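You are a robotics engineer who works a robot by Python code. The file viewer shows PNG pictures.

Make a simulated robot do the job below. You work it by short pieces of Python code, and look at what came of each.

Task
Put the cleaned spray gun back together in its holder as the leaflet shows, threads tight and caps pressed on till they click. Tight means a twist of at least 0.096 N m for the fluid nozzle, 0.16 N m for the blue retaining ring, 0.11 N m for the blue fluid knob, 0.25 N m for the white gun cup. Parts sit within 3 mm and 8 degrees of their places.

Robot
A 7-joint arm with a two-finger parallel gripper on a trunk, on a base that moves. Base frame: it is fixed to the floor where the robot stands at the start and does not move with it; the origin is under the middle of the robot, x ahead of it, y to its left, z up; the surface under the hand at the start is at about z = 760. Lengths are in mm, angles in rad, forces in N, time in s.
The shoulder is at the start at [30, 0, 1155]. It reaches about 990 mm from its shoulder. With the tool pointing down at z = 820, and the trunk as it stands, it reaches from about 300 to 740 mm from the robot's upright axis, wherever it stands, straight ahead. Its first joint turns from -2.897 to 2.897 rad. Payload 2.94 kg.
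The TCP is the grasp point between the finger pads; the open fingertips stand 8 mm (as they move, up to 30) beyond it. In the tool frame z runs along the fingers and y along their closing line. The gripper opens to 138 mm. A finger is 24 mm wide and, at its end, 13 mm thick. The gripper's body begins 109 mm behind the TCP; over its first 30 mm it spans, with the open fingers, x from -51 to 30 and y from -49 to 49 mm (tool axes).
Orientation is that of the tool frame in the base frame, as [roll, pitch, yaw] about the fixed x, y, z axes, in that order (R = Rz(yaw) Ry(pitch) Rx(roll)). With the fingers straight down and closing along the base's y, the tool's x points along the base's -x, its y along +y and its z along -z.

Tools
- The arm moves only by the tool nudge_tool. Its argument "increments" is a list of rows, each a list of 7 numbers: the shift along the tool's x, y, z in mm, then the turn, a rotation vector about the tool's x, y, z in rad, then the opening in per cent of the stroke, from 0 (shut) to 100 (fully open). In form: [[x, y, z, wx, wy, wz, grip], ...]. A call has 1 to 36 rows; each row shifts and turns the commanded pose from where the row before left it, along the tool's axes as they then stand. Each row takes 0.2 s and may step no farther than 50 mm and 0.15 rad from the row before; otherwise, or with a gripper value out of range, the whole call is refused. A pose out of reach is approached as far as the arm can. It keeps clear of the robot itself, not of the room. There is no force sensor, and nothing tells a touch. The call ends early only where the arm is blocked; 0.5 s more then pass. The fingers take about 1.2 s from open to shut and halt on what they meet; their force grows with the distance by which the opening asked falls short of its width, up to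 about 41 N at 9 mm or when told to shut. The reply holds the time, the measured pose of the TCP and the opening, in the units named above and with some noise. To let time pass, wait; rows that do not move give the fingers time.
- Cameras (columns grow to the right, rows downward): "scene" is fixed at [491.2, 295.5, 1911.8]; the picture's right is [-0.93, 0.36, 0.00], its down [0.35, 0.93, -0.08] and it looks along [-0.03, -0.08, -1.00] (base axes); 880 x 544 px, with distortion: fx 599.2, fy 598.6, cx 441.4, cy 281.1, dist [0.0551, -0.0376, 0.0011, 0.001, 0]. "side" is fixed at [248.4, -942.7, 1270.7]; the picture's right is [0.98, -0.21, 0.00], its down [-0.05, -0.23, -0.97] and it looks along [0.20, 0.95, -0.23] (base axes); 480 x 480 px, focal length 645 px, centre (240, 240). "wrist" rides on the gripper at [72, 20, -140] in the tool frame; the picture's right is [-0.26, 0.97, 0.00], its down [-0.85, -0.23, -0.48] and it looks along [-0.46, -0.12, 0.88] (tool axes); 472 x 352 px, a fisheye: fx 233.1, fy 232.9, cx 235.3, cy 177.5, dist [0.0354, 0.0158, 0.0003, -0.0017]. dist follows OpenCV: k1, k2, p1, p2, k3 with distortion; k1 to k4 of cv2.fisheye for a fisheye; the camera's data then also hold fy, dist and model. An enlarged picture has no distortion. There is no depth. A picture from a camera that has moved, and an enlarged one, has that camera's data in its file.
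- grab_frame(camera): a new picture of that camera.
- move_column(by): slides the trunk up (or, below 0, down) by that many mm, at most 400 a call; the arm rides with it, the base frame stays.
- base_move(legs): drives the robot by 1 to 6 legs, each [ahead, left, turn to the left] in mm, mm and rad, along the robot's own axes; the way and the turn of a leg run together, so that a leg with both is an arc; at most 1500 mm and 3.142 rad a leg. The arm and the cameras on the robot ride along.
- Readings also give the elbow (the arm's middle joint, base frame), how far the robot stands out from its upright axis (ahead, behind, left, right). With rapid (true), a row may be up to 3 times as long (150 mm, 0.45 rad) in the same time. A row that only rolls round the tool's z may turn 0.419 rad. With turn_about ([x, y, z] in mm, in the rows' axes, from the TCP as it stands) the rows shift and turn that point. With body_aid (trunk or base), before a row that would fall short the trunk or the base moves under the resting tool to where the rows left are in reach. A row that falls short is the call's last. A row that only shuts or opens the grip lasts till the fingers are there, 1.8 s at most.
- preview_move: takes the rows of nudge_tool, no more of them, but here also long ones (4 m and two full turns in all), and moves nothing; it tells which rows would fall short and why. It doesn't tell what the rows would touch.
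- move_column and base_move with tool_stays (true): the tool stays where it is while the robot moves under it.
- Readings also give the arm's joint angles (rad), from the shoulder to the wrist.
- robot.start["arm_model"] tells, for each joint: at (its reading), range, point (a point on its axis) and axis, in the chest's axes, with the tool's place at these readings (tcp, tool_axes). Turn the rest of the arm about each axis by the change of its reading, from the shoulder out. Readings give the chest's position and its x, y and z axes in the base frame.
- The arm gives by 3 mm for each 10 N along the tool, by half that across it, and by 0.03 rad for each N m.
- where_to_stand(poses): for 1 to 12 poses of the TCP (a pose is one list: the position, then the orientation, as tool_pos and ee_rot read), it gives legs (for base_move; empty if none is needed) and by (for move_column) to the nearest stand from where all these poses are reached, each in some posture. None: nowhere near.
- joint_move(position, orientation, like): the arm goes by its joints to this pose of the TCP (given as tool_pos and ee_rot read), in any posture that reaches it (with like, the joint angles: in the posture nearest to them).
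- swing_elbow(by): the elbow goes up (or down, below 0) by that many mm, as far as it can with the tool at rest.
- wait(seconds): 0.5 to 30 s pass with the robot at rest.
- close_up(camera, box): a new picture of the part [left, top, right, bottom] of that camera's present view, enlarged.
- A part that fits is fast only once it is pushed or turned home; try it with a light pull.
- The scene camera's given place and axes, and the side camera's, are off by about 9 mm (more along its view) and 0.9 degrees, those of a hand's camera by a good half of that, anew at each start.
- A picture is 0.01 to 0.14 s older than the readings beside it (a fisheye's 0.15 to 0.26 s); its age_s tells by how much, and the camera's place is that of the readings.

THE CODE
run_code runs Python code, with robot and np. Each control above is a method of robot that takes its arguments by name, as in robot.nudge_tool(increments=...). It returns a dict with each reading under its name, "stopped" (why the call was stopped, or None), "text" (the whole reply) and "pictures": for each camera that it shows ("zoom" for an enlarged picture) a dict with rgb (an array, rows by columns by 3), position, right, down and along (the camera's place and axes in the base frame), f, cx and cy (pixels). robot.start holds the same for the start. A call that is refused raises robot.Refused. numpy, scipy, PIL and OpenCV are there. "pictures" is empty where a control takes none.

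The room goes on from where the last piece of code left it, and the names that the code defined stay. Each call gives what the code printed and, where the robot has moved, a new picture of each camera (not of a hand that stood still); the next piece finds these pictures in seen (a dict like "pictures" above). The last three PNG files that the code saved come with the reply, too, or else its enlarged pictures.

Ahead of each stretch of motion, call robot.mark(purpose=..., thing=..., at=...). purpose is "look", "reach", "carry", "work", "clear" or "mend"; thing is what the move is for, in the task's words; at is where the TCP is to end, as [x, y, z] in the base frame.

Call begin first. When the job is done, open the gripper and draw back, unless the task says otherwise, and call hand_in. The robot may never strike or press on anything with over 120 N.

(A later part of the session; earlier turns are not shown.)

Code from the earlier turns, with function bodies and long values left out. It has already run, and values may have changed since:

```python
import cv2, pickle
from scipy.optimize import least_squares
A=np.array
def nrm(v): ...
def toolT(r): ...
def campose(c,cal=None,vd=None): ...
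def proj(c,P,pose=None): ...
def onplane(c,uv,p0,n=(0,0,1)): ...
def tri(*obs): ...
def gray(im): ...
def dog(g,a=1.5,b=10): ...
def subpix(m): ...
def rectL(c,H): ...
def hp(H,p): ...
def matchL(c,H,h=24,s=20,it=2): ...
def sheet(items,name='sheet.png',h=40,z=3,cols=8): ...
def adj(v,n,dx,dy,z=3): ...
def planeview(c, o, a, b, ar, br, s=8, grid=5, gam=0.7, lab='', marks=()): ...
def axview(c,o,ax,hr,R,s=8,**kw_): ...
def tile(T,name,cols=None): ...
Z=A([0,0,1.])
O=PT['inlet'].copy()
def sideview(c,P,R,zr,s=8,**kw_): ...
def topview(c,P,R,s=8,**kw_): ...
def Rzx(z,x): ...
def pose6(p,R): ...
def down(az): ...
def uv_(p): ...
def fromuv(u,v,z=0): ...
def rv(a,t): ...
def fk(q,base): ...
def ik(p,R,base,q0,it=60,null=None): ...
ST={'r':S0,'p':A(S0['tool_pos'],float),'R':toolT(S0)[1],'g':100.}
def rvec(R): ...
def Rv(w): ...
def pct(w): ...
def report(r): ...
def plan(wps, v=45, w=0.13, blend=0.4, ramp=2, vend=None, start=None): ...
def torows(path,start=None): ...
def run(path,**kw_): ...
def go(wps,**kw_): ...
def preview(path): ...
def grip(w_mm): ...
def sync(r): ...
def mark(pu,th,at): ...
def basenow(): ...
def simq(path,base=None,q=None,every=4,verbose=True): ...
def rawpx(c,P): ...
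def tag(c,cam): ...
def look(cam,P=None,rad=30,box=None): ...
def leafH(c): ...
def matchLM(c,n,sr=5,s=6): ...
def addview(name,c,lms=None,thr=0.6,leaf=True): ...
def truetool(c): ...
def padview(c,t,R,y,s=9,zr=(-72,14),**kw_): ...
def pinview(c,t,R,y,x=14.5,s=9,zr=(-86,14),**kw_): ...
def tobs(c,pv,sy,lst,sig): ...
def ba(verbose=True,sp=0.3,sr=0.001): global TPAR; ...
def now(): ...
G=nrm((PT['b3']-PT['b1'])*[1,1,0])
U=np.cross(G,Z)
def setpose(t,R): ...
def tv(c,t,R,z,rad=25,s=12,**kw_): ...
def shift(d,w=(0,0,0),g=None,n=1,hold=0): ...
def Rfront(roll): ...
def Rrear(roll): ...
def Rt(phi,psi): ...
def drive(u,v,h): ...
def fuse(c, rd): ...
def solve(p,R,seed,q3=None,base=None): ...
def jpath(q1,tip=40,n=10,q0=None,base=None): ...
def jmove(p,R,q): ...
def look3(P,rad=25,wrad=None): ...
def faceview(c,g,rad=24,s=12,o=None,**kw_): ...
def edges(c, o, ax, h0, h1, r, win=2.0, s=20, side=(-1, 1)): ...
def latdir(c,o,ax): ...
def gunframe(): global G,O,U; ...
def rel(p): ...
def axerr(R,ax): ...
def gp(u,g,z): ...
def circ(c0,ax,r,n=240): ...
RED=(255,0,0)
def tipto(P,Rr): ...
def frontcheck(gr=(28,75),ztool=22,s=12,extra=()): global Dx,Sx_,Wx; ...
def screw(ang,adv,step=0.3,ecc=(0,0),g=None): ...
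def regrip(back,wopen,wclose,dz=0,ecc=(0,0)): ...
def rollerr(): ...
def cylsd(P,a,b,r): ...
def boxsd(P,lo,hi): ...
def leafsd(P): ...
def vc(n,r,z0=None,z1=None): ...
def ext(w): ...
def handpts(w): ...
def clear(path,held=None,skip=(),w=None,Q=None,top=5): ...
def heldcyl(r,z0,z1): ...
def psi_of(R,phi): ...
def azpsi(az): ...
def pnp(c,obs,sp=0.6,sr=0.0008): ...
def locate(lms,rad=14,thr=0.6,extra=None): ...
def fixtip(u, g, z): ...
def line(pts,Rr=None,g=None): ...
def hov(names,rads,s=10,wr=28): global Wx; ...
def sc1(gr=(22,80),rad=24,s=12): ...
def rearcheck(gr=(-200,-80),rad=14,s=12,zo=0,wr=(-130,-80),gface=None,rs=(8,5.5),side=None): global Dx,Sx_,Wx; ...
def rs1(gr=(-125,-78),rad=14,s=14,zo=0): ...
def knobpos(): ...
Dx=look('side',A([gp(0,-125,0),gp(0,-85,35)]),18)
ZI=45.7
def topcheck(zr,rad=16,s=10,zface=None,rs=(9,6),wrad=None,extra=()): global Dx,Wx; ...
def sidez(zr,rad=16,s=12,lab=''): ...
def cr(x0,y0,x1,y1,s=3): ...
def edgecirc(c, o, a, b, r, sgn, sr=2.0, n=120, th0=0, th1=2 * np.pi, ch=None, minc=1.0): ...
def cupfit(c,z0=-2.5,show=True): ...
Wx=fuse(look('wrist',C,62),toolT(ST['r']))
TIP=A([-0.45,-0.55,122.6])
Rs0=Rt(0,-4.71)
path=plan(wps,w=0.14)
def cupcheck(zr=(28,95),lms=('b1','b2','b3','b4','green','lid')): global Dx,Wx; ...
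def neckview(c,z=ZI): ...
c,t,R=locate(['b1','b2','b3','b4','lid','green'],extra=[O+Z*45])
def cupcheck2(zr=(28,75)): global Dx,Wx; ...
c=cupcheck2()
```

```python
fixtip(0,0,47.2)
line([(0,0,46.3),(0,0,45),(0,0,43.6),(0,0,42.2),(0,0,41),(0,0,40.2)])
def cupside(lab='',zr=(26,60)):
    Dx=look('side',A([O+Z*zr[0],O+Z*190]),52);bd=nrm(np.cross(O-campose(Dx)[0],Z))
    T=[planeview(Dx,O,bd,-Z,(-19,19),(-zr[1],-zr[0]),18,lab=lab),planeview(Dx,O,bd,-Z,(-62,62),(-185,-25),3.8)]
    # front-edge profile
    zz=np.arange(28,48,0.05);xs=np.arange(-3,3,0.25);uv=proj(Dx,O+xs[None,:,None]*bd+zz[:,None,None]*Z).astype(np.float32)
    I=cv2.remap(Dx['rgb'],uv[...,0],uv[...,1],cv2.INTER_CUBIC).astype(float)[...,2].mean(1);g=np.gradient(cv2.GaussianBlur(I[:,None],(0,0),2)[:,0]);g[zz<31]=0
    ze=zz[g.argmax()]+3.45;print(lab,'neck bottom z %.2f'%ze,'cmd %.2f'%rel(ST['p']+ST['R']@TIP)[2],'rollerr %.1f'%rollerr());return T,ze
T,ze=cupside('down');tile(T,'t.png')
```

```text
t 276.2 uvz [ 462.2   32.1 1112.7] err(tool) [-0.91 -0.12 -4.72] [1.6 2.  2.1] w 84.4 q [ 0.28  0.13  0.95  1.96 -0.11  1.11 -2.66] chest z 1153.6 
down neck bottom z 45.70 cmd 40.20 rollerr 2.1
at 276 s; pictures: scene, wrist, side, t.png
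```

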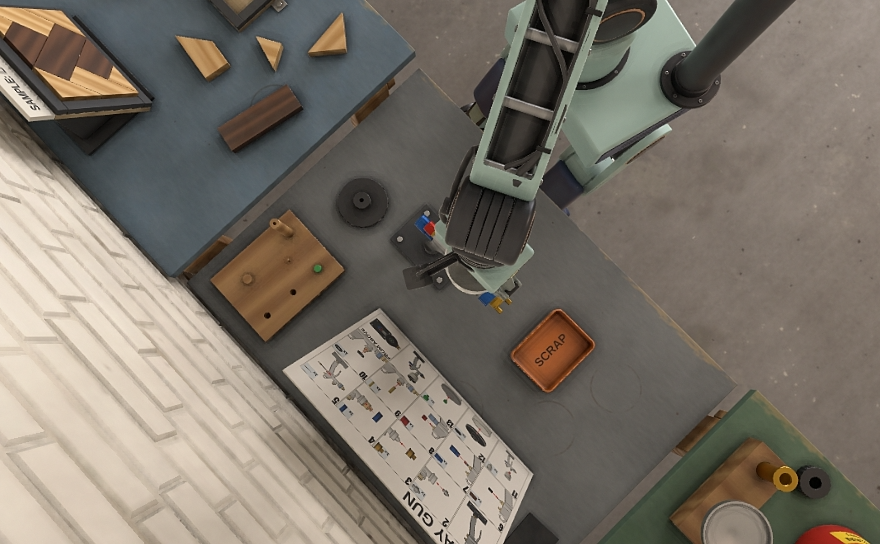

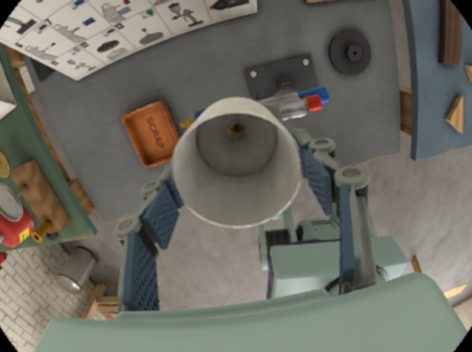

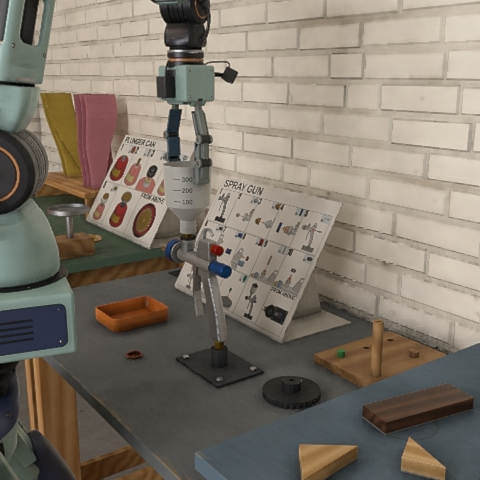

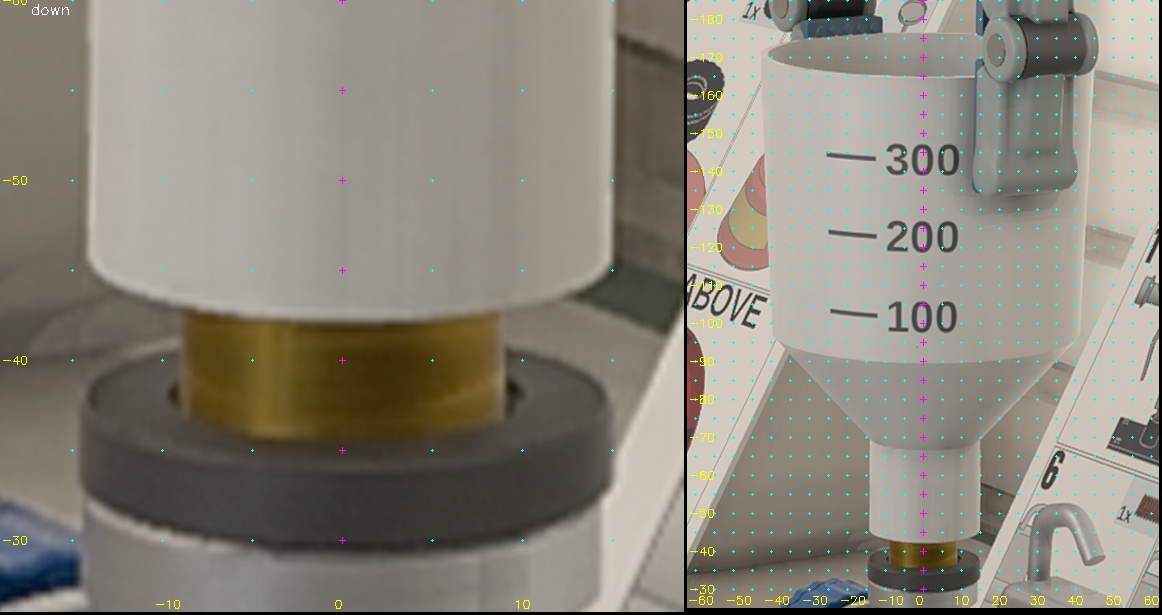

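```python
c=cupcheck2();cupfit(Wx);
```

```text
['b2', 'b4', 'lid']
vd [-0.05 -0.2  -0.18 -0.05  0.05 -0.29] res [0.2 0.7 0.5]
true-cmd [-1.08  0.19 -4.99] [1.  1.1 3.3]
pnp tip [-0.95 -0.07 45.19] cmd [ 0.   0.  40.2] tilt [1.1 1. ]
z -2.5 x,y [-0.41  0.01] r 43.98 e 0.05 100
z 70.5 x,y [-0.92 -0.26] r 38.86 e 0.05 107
z 98.5 x,y [-0.11 -0.14] r 8.89 e 0.12 85
at 276 s; pictures: t.png
```

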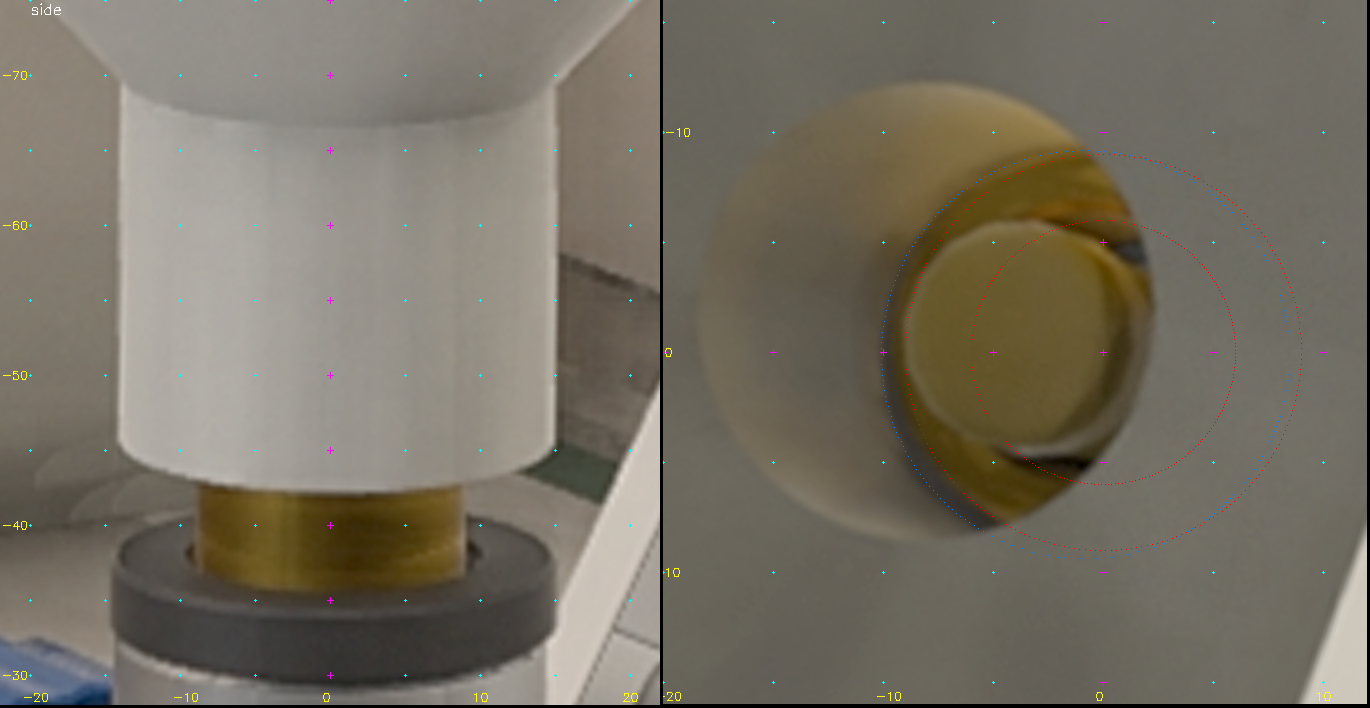

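```python
mark('mend','white gun cup',tipto(gp(0,0.7,43),Rs0))
line([(0,0.2,43),(0,0.5,45),(0,0.75,45.3),(0,0.75,44.4),(0,0.7,43.2)])
c=cupcheck2();T,ze=cupside('down')
```

```text
t 277.5 uvz [ 463.1   30.9 1110.3] err(tool) [-0.08  1.69  0.68] [-0.6 -0.   2.1] w 84.4 q [ 0.28  0.12  0.95  1.96 -0.11  1.11 -2.66] chest z 1152.2 
['b2', 'b4', 'lid']
vd [-0.46 -0.23  0.09 -0.16  0.23 -0.29] res [0.5 0.4 0.3]
true-cmd [-0.98  0.24  0.23] [-0.8 -0.6  3.3]
pnp tip [-1.05  0.37 42.97] cmd [-0.   0.7 43.2] tilt [-0.6 -0.8]
down neck bottom z 44.10 cmd 43.20 rollerr 2.1
at 277 s; pictures: scene, wrist, side, t.png
```

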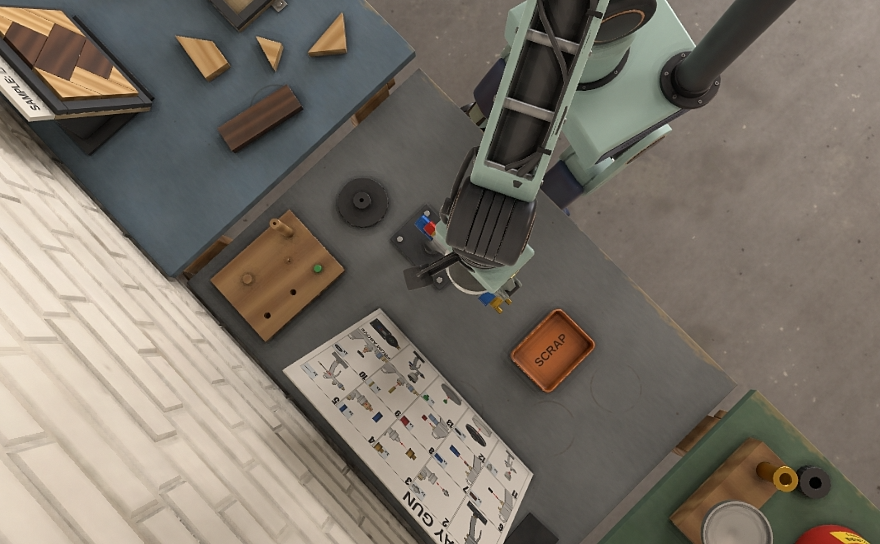

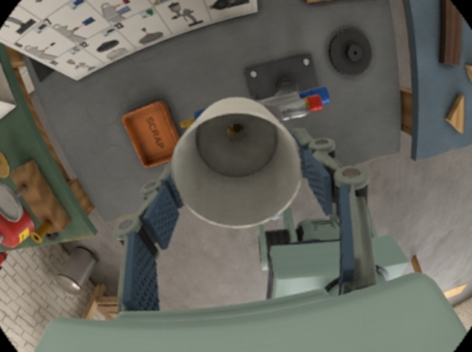

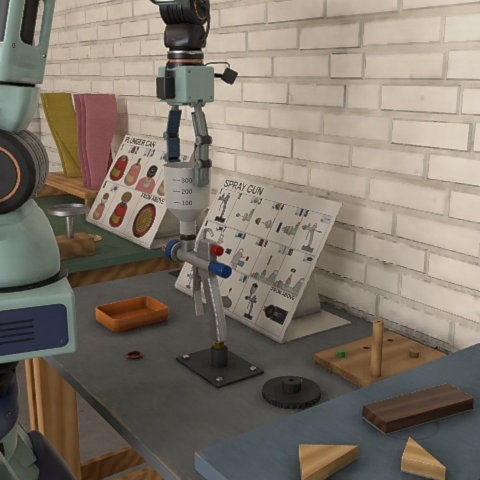

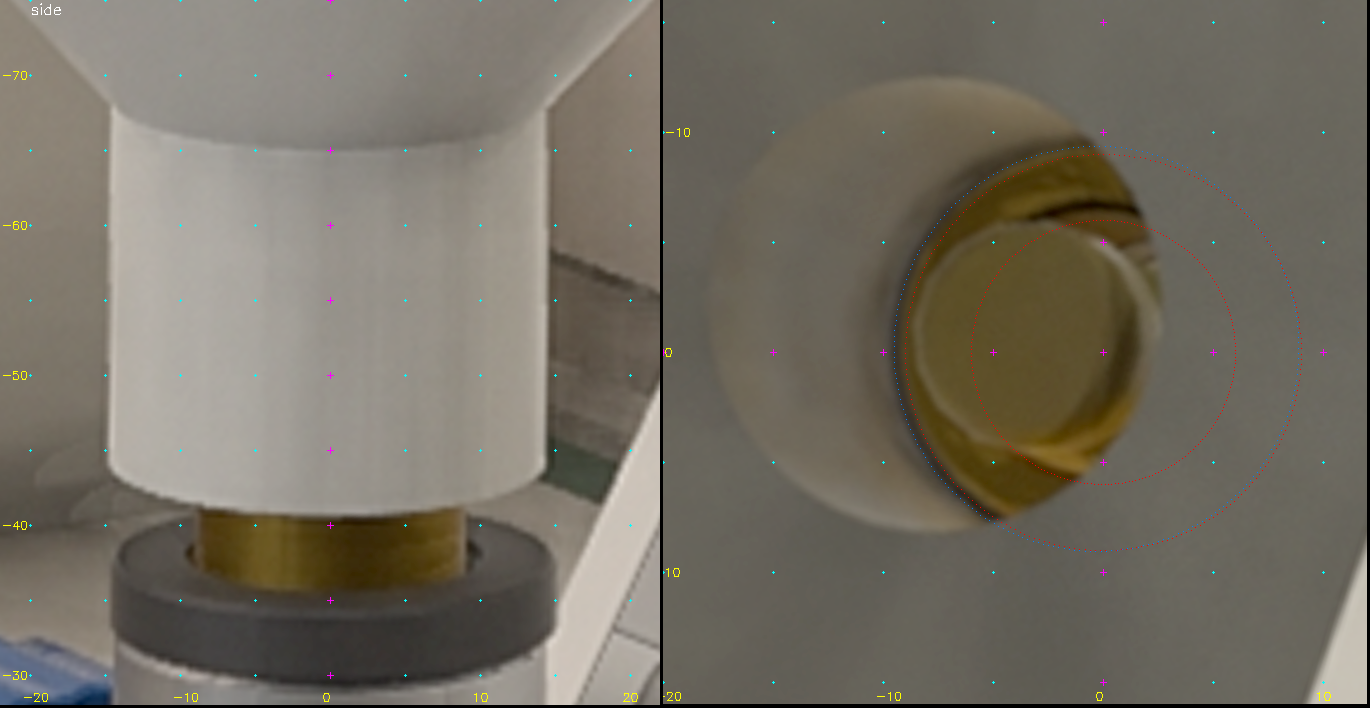

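```python
mark('carry','white gun cup',tipto(gp(0,0.6,41),Rs0))
line([(0.05,0.6,42.3),(0.05,0.55,41.2),(0.05,0.55,40.2)])
T,ze=cupside('down');tile(T,'t.png')
```

```text
t 278.2 uvz [ 462.4   33.  1108.2] err(tool) [-0.79 -0.48 -0.22] [-0.6 -0.   2.1] w 84.4 q [ 0.28  0.13  0.95  1.96 -0.12  1.1  -2.66] chest z 1152.4 
down neck bottom z 42.25 cmd 40.20 rollerr 2.1
at 278 s; pictures: scene, wrist, side, t.png
```

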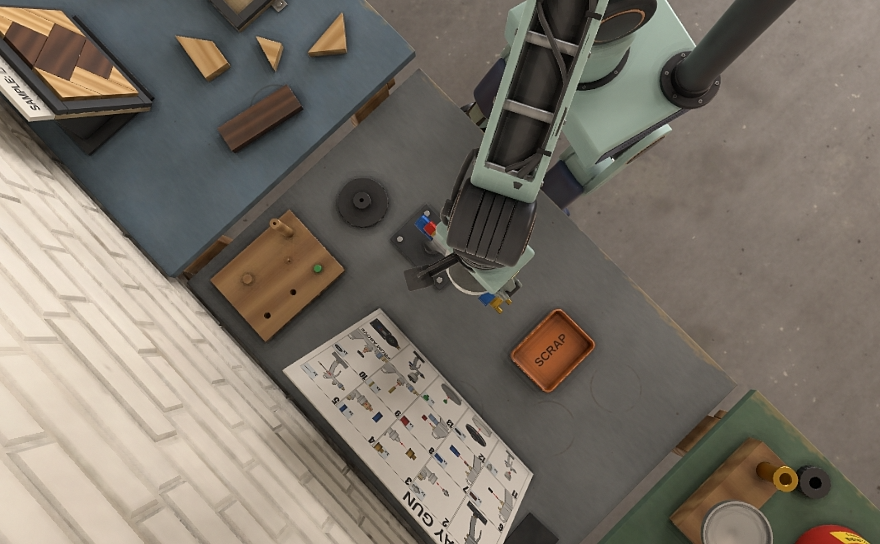

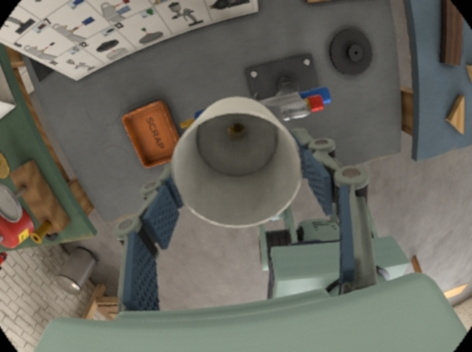

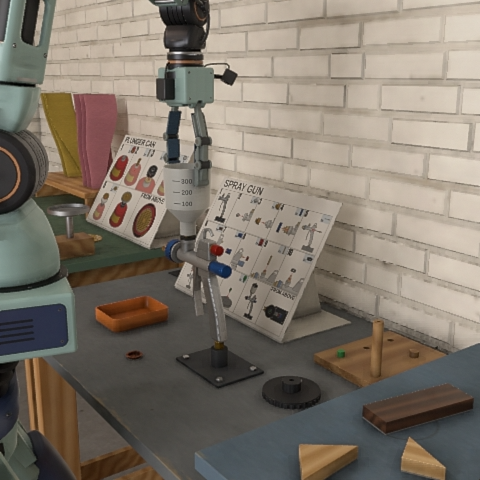

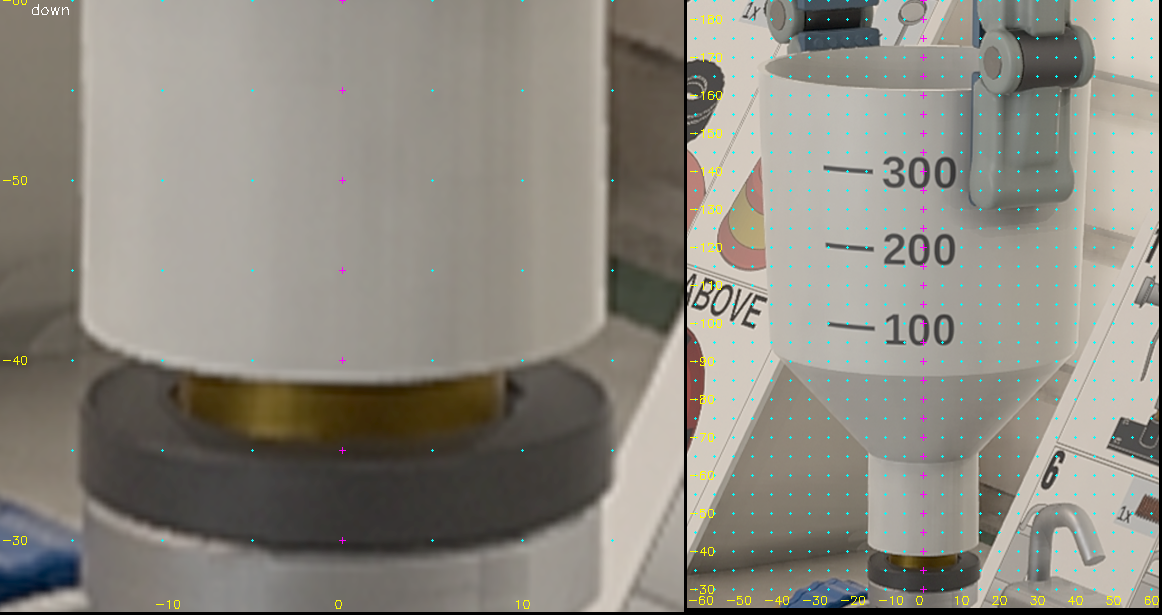

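```python
ECC=(-0.45,-0.35)
p,R=ST['p'],ST['R']
pv=preview([(p,R@Rv([0,0,a]),ST['g']) for a in np.linspace(0.3,5.55,19)])
if 'every row is in reach' in pv['text']:
    mark('work','white gun cup',ST['p']-Z*1.9)
    screw(5.55,1.9,step=0.3,ecc=ECC)
    T,ze=cupside('s1');tile(T,'t.png')
```

```text
19 rows; every row is in reach
t 282.6 uvz [ 463.    32.4 1107.6] err(tool) [-0.55  0.18 -1.52] [ 1.6 -4.  -2.7] w 84.4 q [-0.19  0.09  0.44  1.96 -0.04  1.1   2.81] chest z 1153.1 
s1 neck bottom z 40.95 cmd 38.30 rollerr -2.7
at 283 s; pictures: scene, wrist, side, t.png
```

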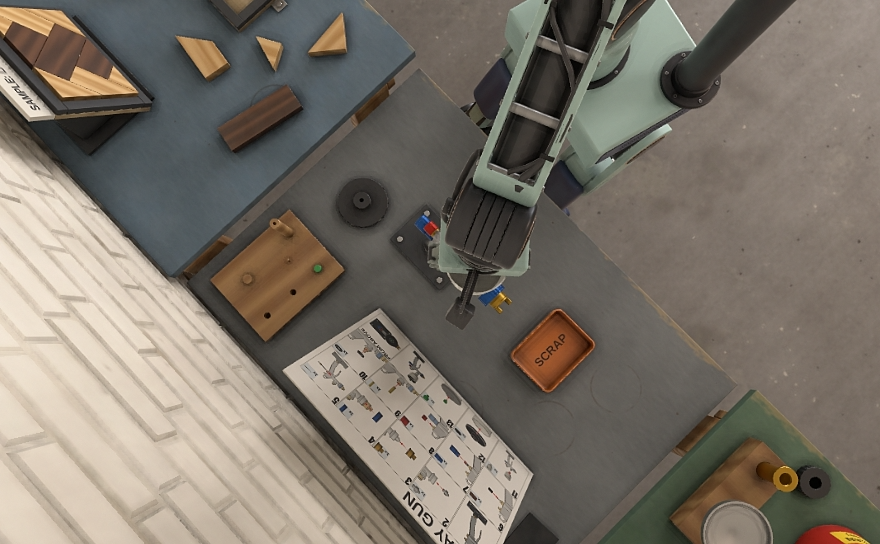

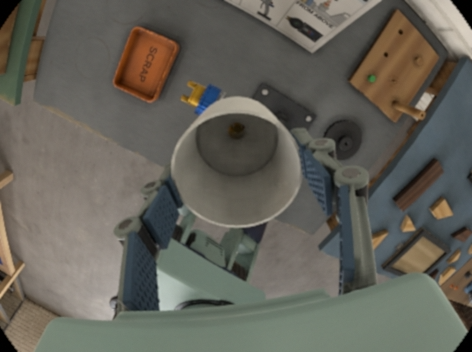

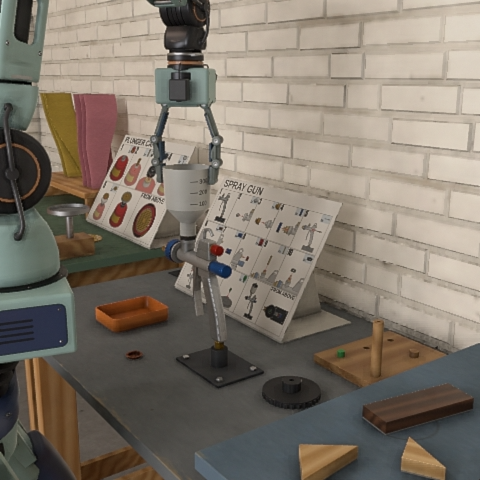

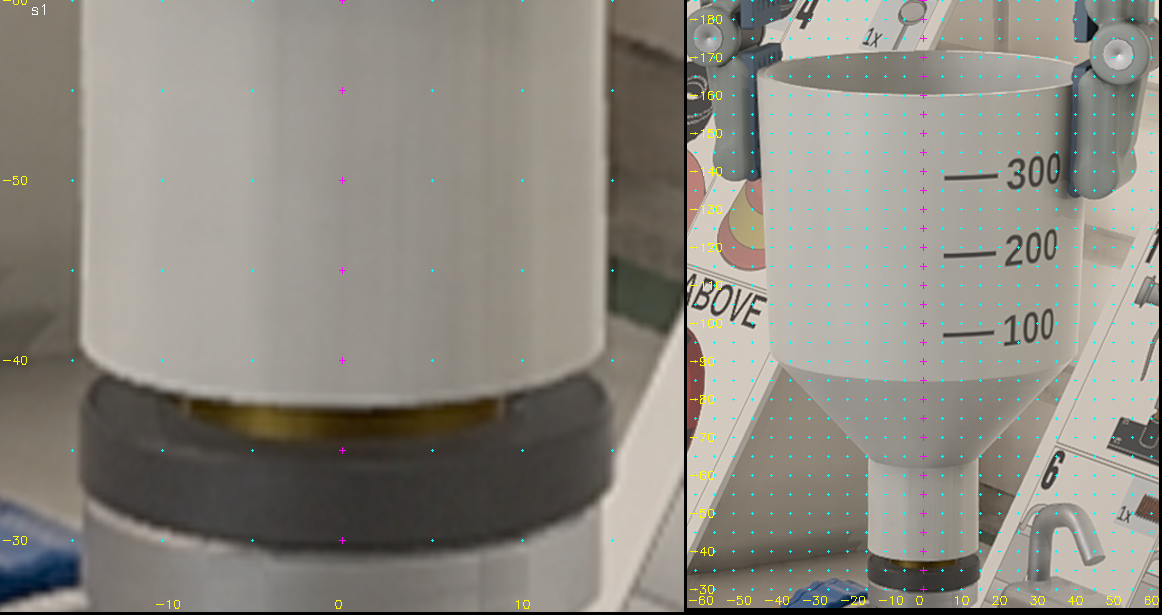

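```python
mark('work','white gun cup',ST['p']+Z*0.3)
regrip(5.55,97,79.5,dz=-1.7,ecc=ECC)
screw(5.55,1.6,step=0.3,ecc=ECC)
T,ze=cupside('s2');tile(T,'t.png')
```

```text
t 283.2 uvz [ 463.9   32.6 1107. ] err(tool) [ 0.19  0.6  -0.92] [ 0.6 -2.   5.3] w 97.1 q [-0.19  0.09  0.44  1.97 -0.04  1.09  2.82] chest z 1153.0 
t 286.7 uvz [ 462.3   31.6 1107.1] err(tool) [-0.84  0.91  0.68] [2.6 2.  4.1] w 97.1 q [ 0.28  0.12  0.94  1.97 -0.11  1.1  -2.67] chest z 1151.0 
t 287.4 uvz [ 463.    32.7 1107.5] err(tool) [-0.15 -0.2   0.28] [4.6 2.  0.1] w 86.8 q [ 0.28  0.12  0.94  1.97 -0.11  1.1  -2.67] chest z 1151.0 
t 291.8 uvz [ 463.2   32.3 1106.2] err(tool) [-0.47  0.36 -0.02] [ 4.6 -2.   8.3] w 86.8 q [-0.18  0.09  0.45  1.96 -0.04  1.1   2.82] chest z 1151.0 
s2 neck bottom z 39.55 cmd 38.40 rollerr 8.3
at 292 s; pictures: scene, wrist, side, t.png
```

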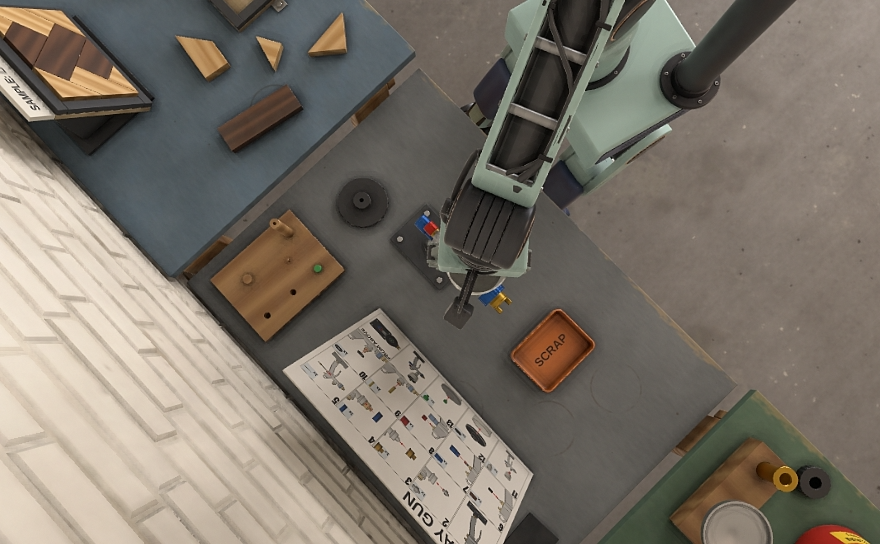

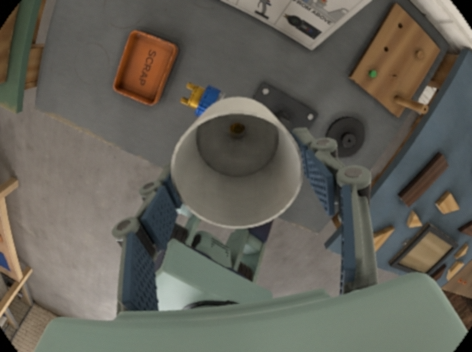

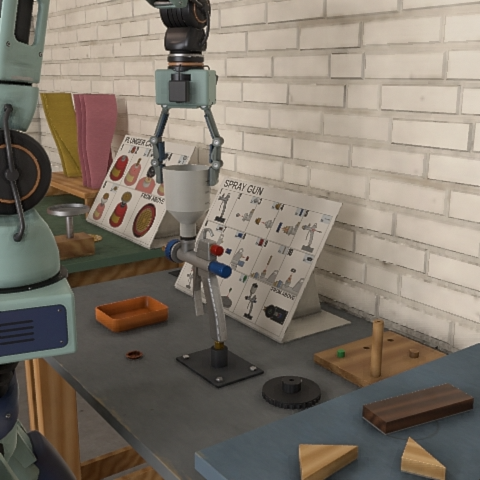

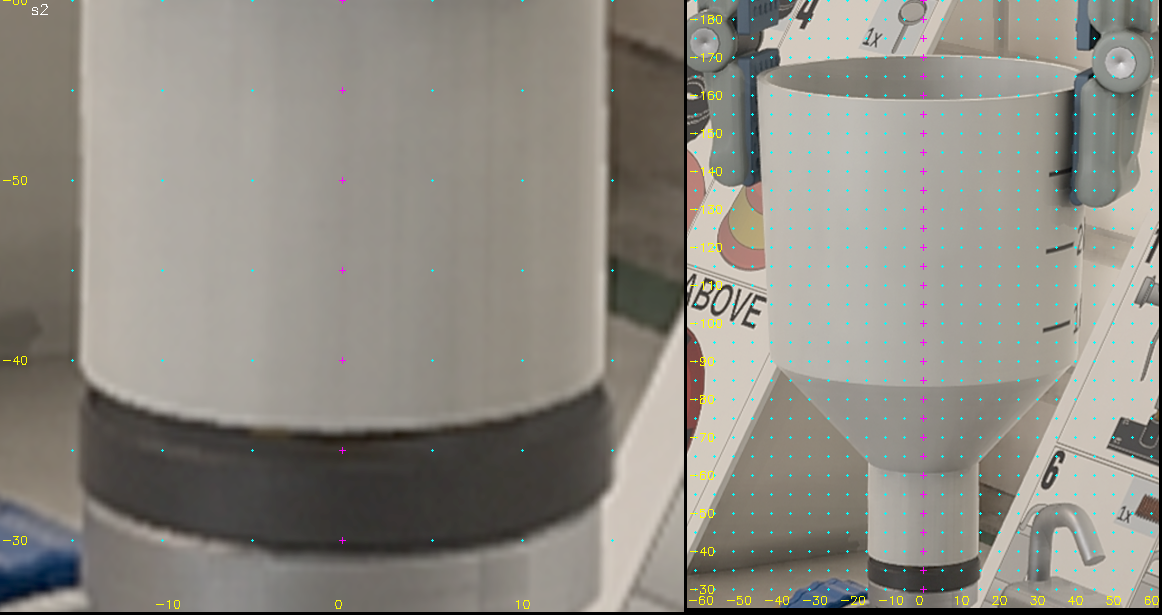

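```python
mark('work','white gun cup',ST['p']-Z*1.1)
regrip(5.55,97,81.5,dz=-0.2,ecc=ECC)
screw(5.55,1.35,step=0.3,ecc=ECC)
T,ze=cupside('s3');tile(T,'t.png')
```

```text
t 292.4 uvz [ 463.7   32.5 1106.3] err(tool) [ 0.06  0.55 -0.12] [-2.6 -1.   3.3] w 96.3 q [-0.18  0.09  0.45  1.97 -0.05  1.09  2.82] chest z 1150.9 
t 295.8 uvz [ 463.2   33.  1104.6] err(tool) [-0.03 -0.48  1.78] [-3.6 -3.  -2.9] w 96.3 q [ 0.29  0.14  0.96  1.97 -0.13  1.1  -2.65] chest z 1152.6 
t 296.4 uvz [ 463.2   33.1 1104.8] err(tool) [ 0.01 -0.57  1.58] [-3.6 -2.   6.1] w 84.6 q [ 0.29  0.14  0.96  1.97 -0.13  1.1  -2.64] chest z 1152.6 
t 300.8 uvz [ 464.4   33.3 1103.1] err(tool) [1.09 0.41 1.93] [-0.6 -1.   5.3] w 84.6 q [-0.18  0.09  0.44  1.97 -0.05  1.09  2.83] chest z 1152.6 
s3 neck bottom z 38.20 cmd 37.25 rollerr 5.3
at 301 s; pictures: scene, wrist, side, t.png
```

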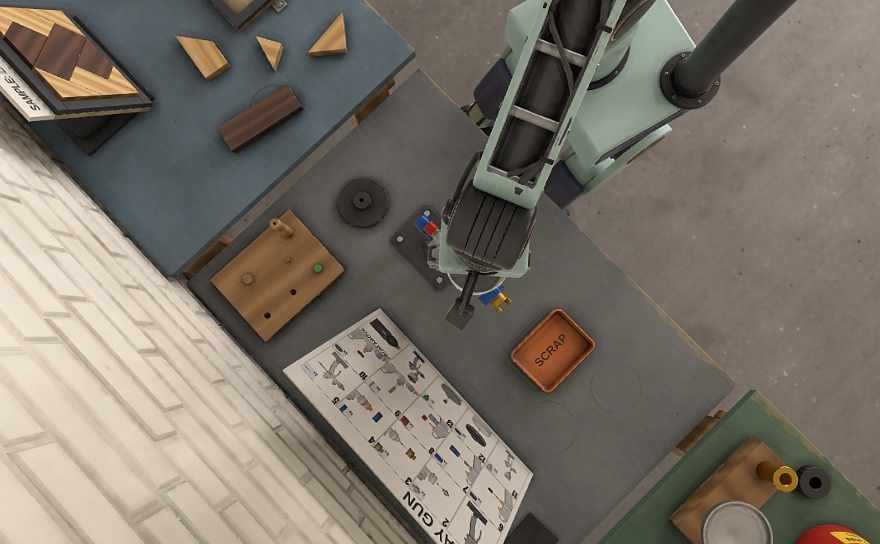

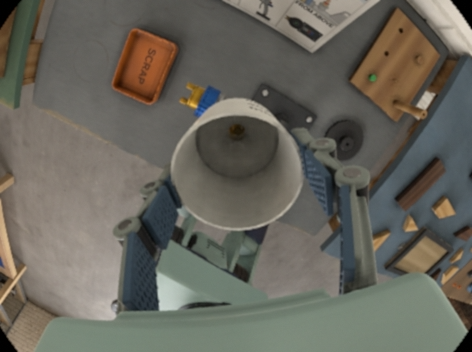

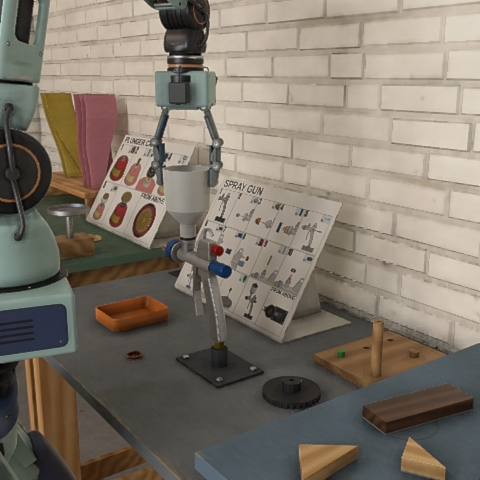

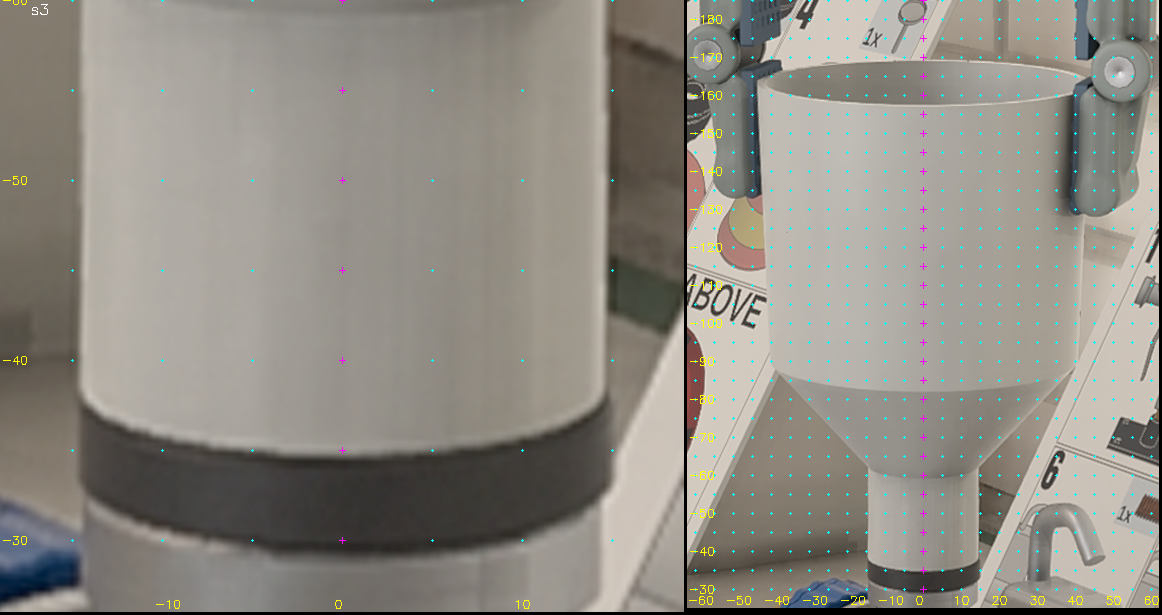

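```python
mark('work','white gun cup',ST['p']-Z*0.3)
regrip(3.04,97,81.3,dz=-0.3,ecc=ECC)
screw(1.9,0.5,step=0.25,ecc=ECC)
T,ze=cupside('s4');tile(T,'t.png')
def truroll():
    c,t,R=locate(['b1','b2','b4','lid','green']);return rvec(ST['R'].T@R)[2]*1e3
print(truroll())
```

```text
t 301.3 uvz [ 462.4   31.4 1102.5] err(tool) [-1.64  0.46  2.53] [ 0.6 -2.  10.3] w 97.3 q [-0.18  0.09  0.44  1.97 -0.05  1.09  2.83] chest z 1152.6 
t 303.5 uvz [ 462.    32.8 1104.3] err(tool) [0.16 0.06 1.03] [-0.6 -0.   4.1] w 97.3 q [ 0.06  0.1   0.71  1.98 -0.08  1.09 -0.19] chest z 1152.2 
t 304.6 uvz [ 462.1   32.3 1104.5] err(tool) [ 0.35 -0.4   0.83] [1.6 0.  4.1] w 83.9 q [ 0.06  0.1   0.71  1.98 -0.08  1.09 -0.18] chest z 1152.2 
t 306.8 uvz [ 463.2   33.4 1103.5] err(tool) [-0.08  0.27  1.33] [ 3.6 -1.   5.3] w 83.9 q [-0.1   0.1   0.54  1.97 -0.06  1.09  1.7 ] chest z 1152.2 
s4 neck bottom z 37.80 cmd 37.05 rollerr 5.3
[]
true-cmd [-0.08 -0.45  1.58] [ 2.1 -1.8  5.5]
5.469577856977306
at 307 s; pictures: scene, wrist, side, t.png
```

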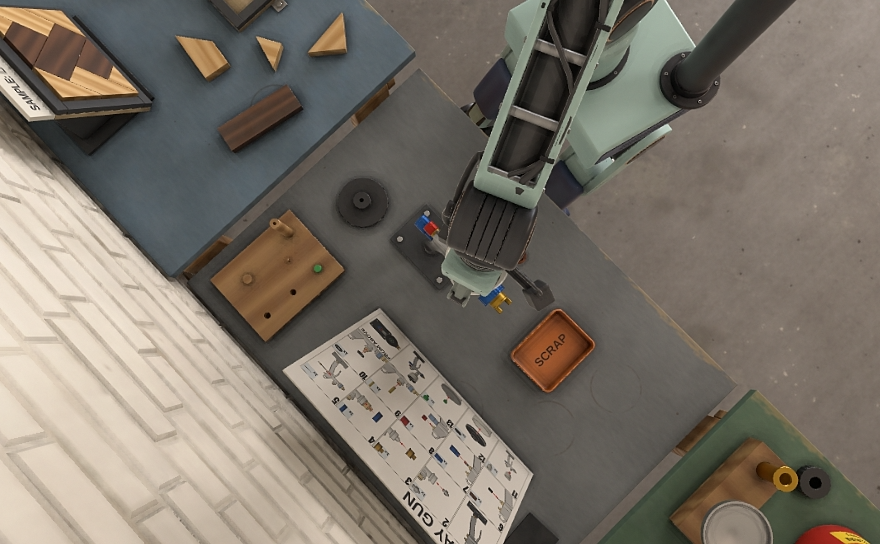

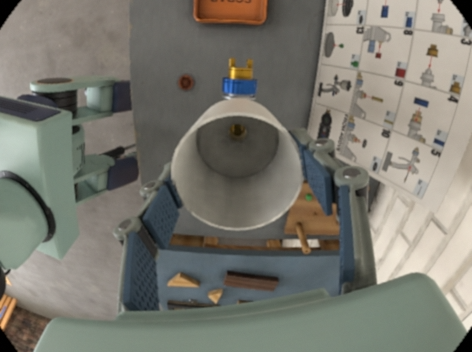

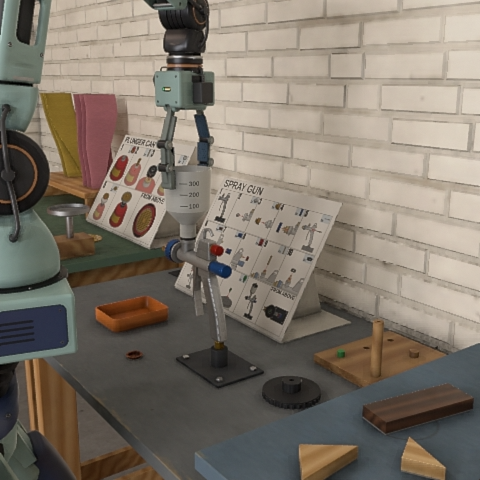

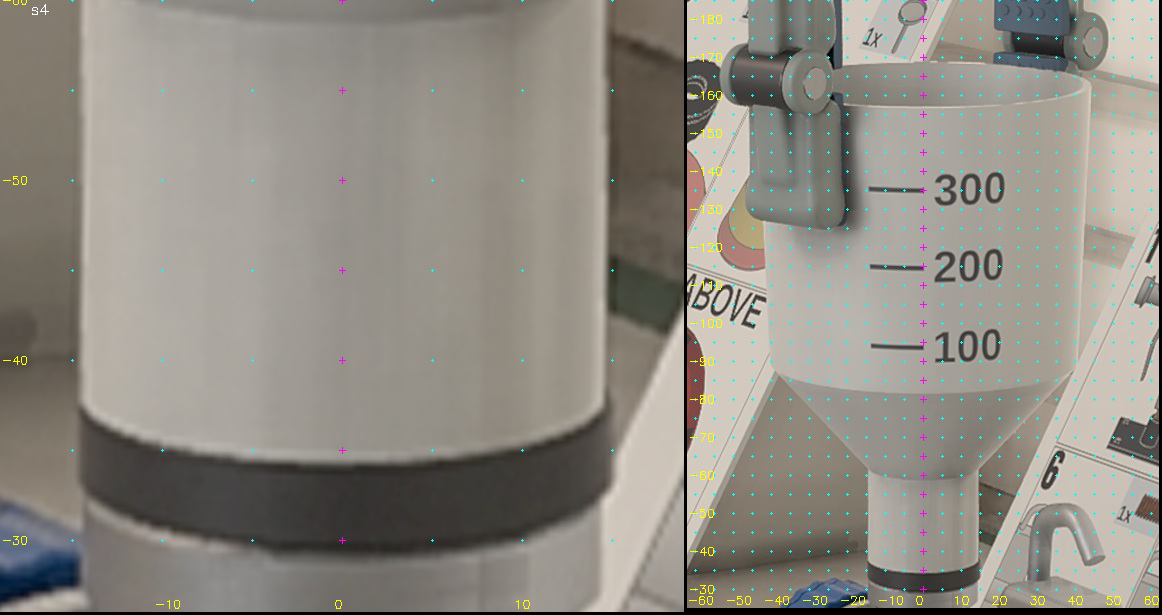

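```python
def unwrap():
    Dx=look('side',A([O+Z*90,O+Z*125]),44);d=campose(Dx)[0]-O;a0=np.arctan2(d[1],d[0])
    th=np.arange(-1.1,1.1,0.002);zz=np.arange(128,92,-0.1);rr=41+(zz-89)*3/73
    P=O+np.stack([rr[:,None]*np.cos(a0+th),rr[:,None]*np.sin(a0+th),zz[:,None]+0*th],-1)
    uv=proj(Dx,P).astype(np.float32);return cv2.remap(Dx['rgb'],uv[...,0],uv[...,1],cv2.INTER_CUBIC)
UW0=unwrap();TM=UW0[40:330,550+20:550+290].mean(2).astype(np.float32)
def cupang():
    u=unwrap();m=cv2.matchTemplate(u.mean(2).astype(np.float32),TM,cv2.TM_CCOEFF_NORMED);q,v=subpix(m);return -(q[0]-570)*0.002,v,u
tot=0;UWs=[UW0]
mark('work','white gun cup',ST['p'])
for i in range(5):
    shift([0,0,0.03],[0,0,0.15]);tot+=0.15
    a,v,u=cupang();UWs.append(u);e=rollerr();print('   cmd %.3f cup %.3f (match %.2f) lag %.1f'%(tot,a,v,e))
    if e<-6 or tot-a>0.03: break
tile([cv2.resize(x,None,fx=0.6,fy=0.6) for x in UWs],'t.png',2)
```

```text
t 307.4 uvz [ 463.4   33.4 1103.4] err(tool) [-0.01  0.42  1.4 ] [ 4.6 -4.  -0.7] w 83.9 q [-0.11  0.1   0.53  1.97 -0.06  1.09  1.84] chest z 1152.2 
   cmd 0.150 cup 0.153 (match 0.99) lag -0.7
t 308.0 uvz [ 463.6   33.4 1103.4] err(tool) [0.07 0.64 1.37] [ 1.6 -1.   3.3] w 83.9 q [-0.12  0.1   0.52  1.97 -0.06  1.09  1.99] chest z 1152.2 
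   cmd 0.300 cup 0.290 (match 0.99) lag 3.3
t 308.5 uvz [ 463.7   33.4 1103.4] err(tool) [0.14 0.72 1.34] [ 2.6 -2.  -3.7] w 83.9 q [-0.13  0.1   0.51  1.97 -0.05  1.09  2.14] chest z 1152.2 
   cmd 0.450 cup 0.445 (match 0.98) lag -3.7
t 309.0 uvz [ 463.3   33.5 1102.3] err(tool) [0.18 0.28 2.41] [  1.6  -1.  -17.7] w 84.5 q [-0.14  0.1   0.5   1.97 -0.05  1.09  2.27] chest z 1152.2 
   cmd 0.600 cup 0.571 (match 0.98) lag -17.7
at 309 s; pictures: scene, wrist, side, t.png
```

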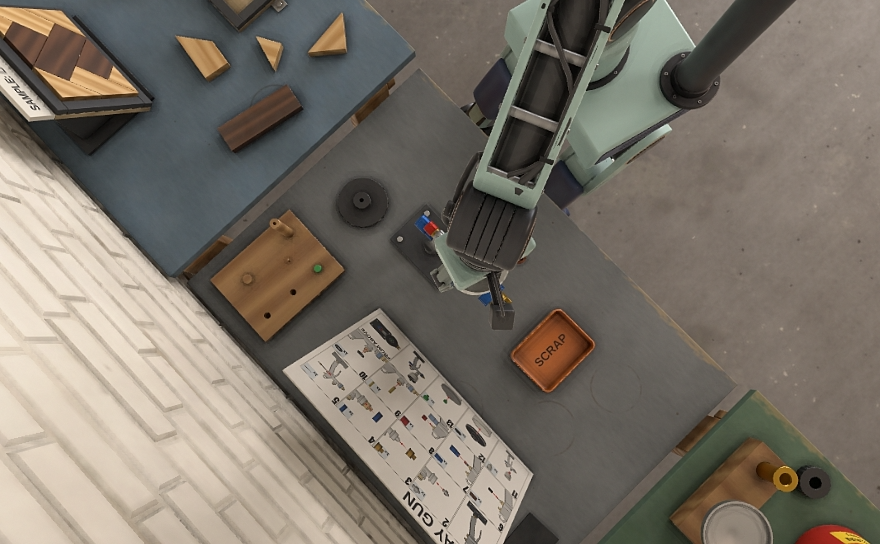

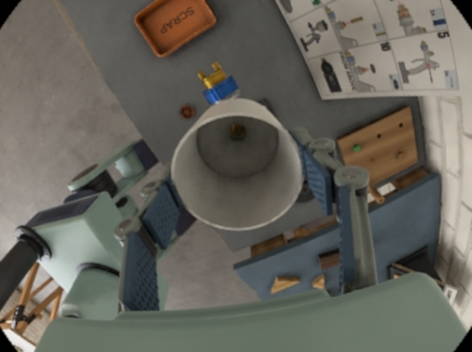

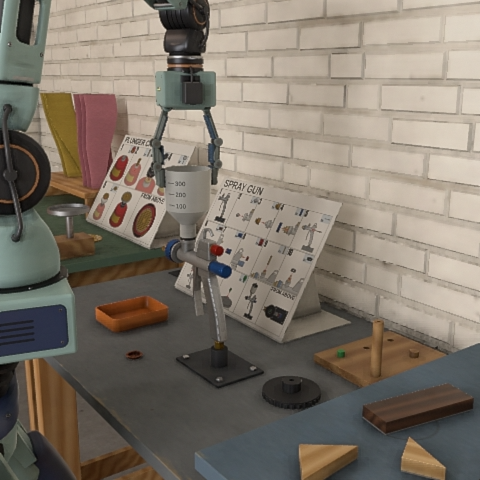

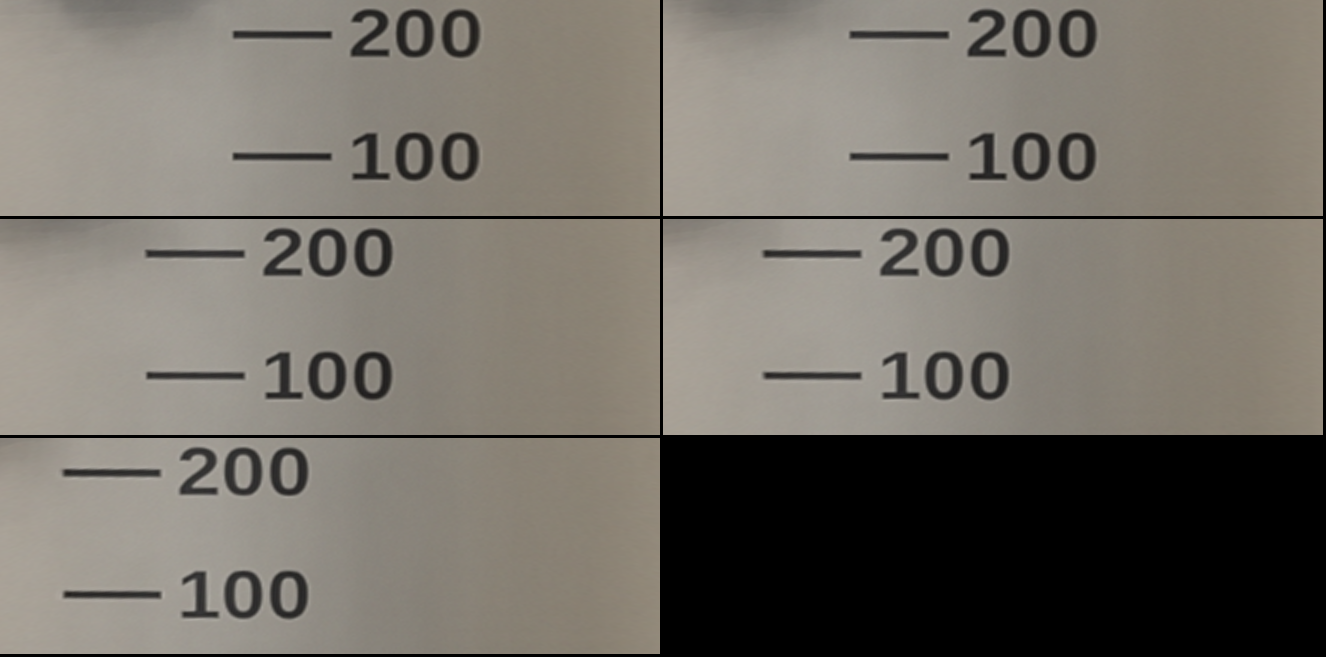

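```python
def wshot():
    return look('wrist',box=[100,0,460,200])
w0=wshot();e0=rollerr()
mark('clear','white gun cup',ST['p'])
grip(98)
w1=wshot();e1=rollerr();a,v,u=cupang()
def relrot(w0,w1):
    # rotation of the tool between two wrist shots, from the static background on the table
    t,R=w0['tool'];sift=cv2.SIFT_create(3000);ks=[sift.detectAndCompute(cv2.cvtColor(w['rgb'],cv2.COLOR_RGB2GRAY),None) for w in(w0,w1)]
    m=[x for x,y in cv2.BFMatcher().knnMatch(ks[0][1],ks[1][1],k=2) if x.distance<0.7*y.distance]
    P0=A([onplane(w0,A(ks[0][0][x.queryIdx].pt),775.) for x in m]);u1=A([ks[1][0][x.trainIdx].pt for x in m])
    ok=np.hypot(*(P0-O)[:,:2].T)>170;P0,u1=P0[ok],u1[ok]
    t1,R1=w1['tool']
    s=least_squares(lambda x:np.r_[(proj(w1,P0,campose(w1,None,x))-u1).ravel(),x[:3]/2.],np.zeros(6),x_scale=[1,1,1,.003,.003,.003],loss='cauchy',f_scale=1)
    w1['vd']=s.x;t2,R2=truetool(w1);print(len(P0),'pts, med res',np.median(np.abs(s.fun)).round(2),'tool change',(R.T@(t2-t)).round(2),(rvec(R.T@R2)*1e3).round(1))
try: relrot(w0,w1)
except Exception as ex: print('err',ex)
print('reading lag',e0,e1,'cup',a)
T,ze=cupside('end');tile(T,'t.png')
```

```text
t 309.9 uvz [ 462.1   33.4 1101.8] err(tool) [-0.2  -0.86  2.91] [ 0.6 -2.  -1.7] w 97.5 q [-0.14  0.1   0.5   1.97 -0.05  1.09  2.29] chest z 1152.2 
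1238 pts, med res 0.8 tool change [ 1.2  -1.91  2.93] [-6.7 -3.3 61.4]
reading lag -17.693321294976354 -1.6935295686130911 cup 0.5789863
end neck bottom z 37.65 cmd 36.93 rollerr -1.7
at 310 s; pictures: scene, wrist, side, t.png
```

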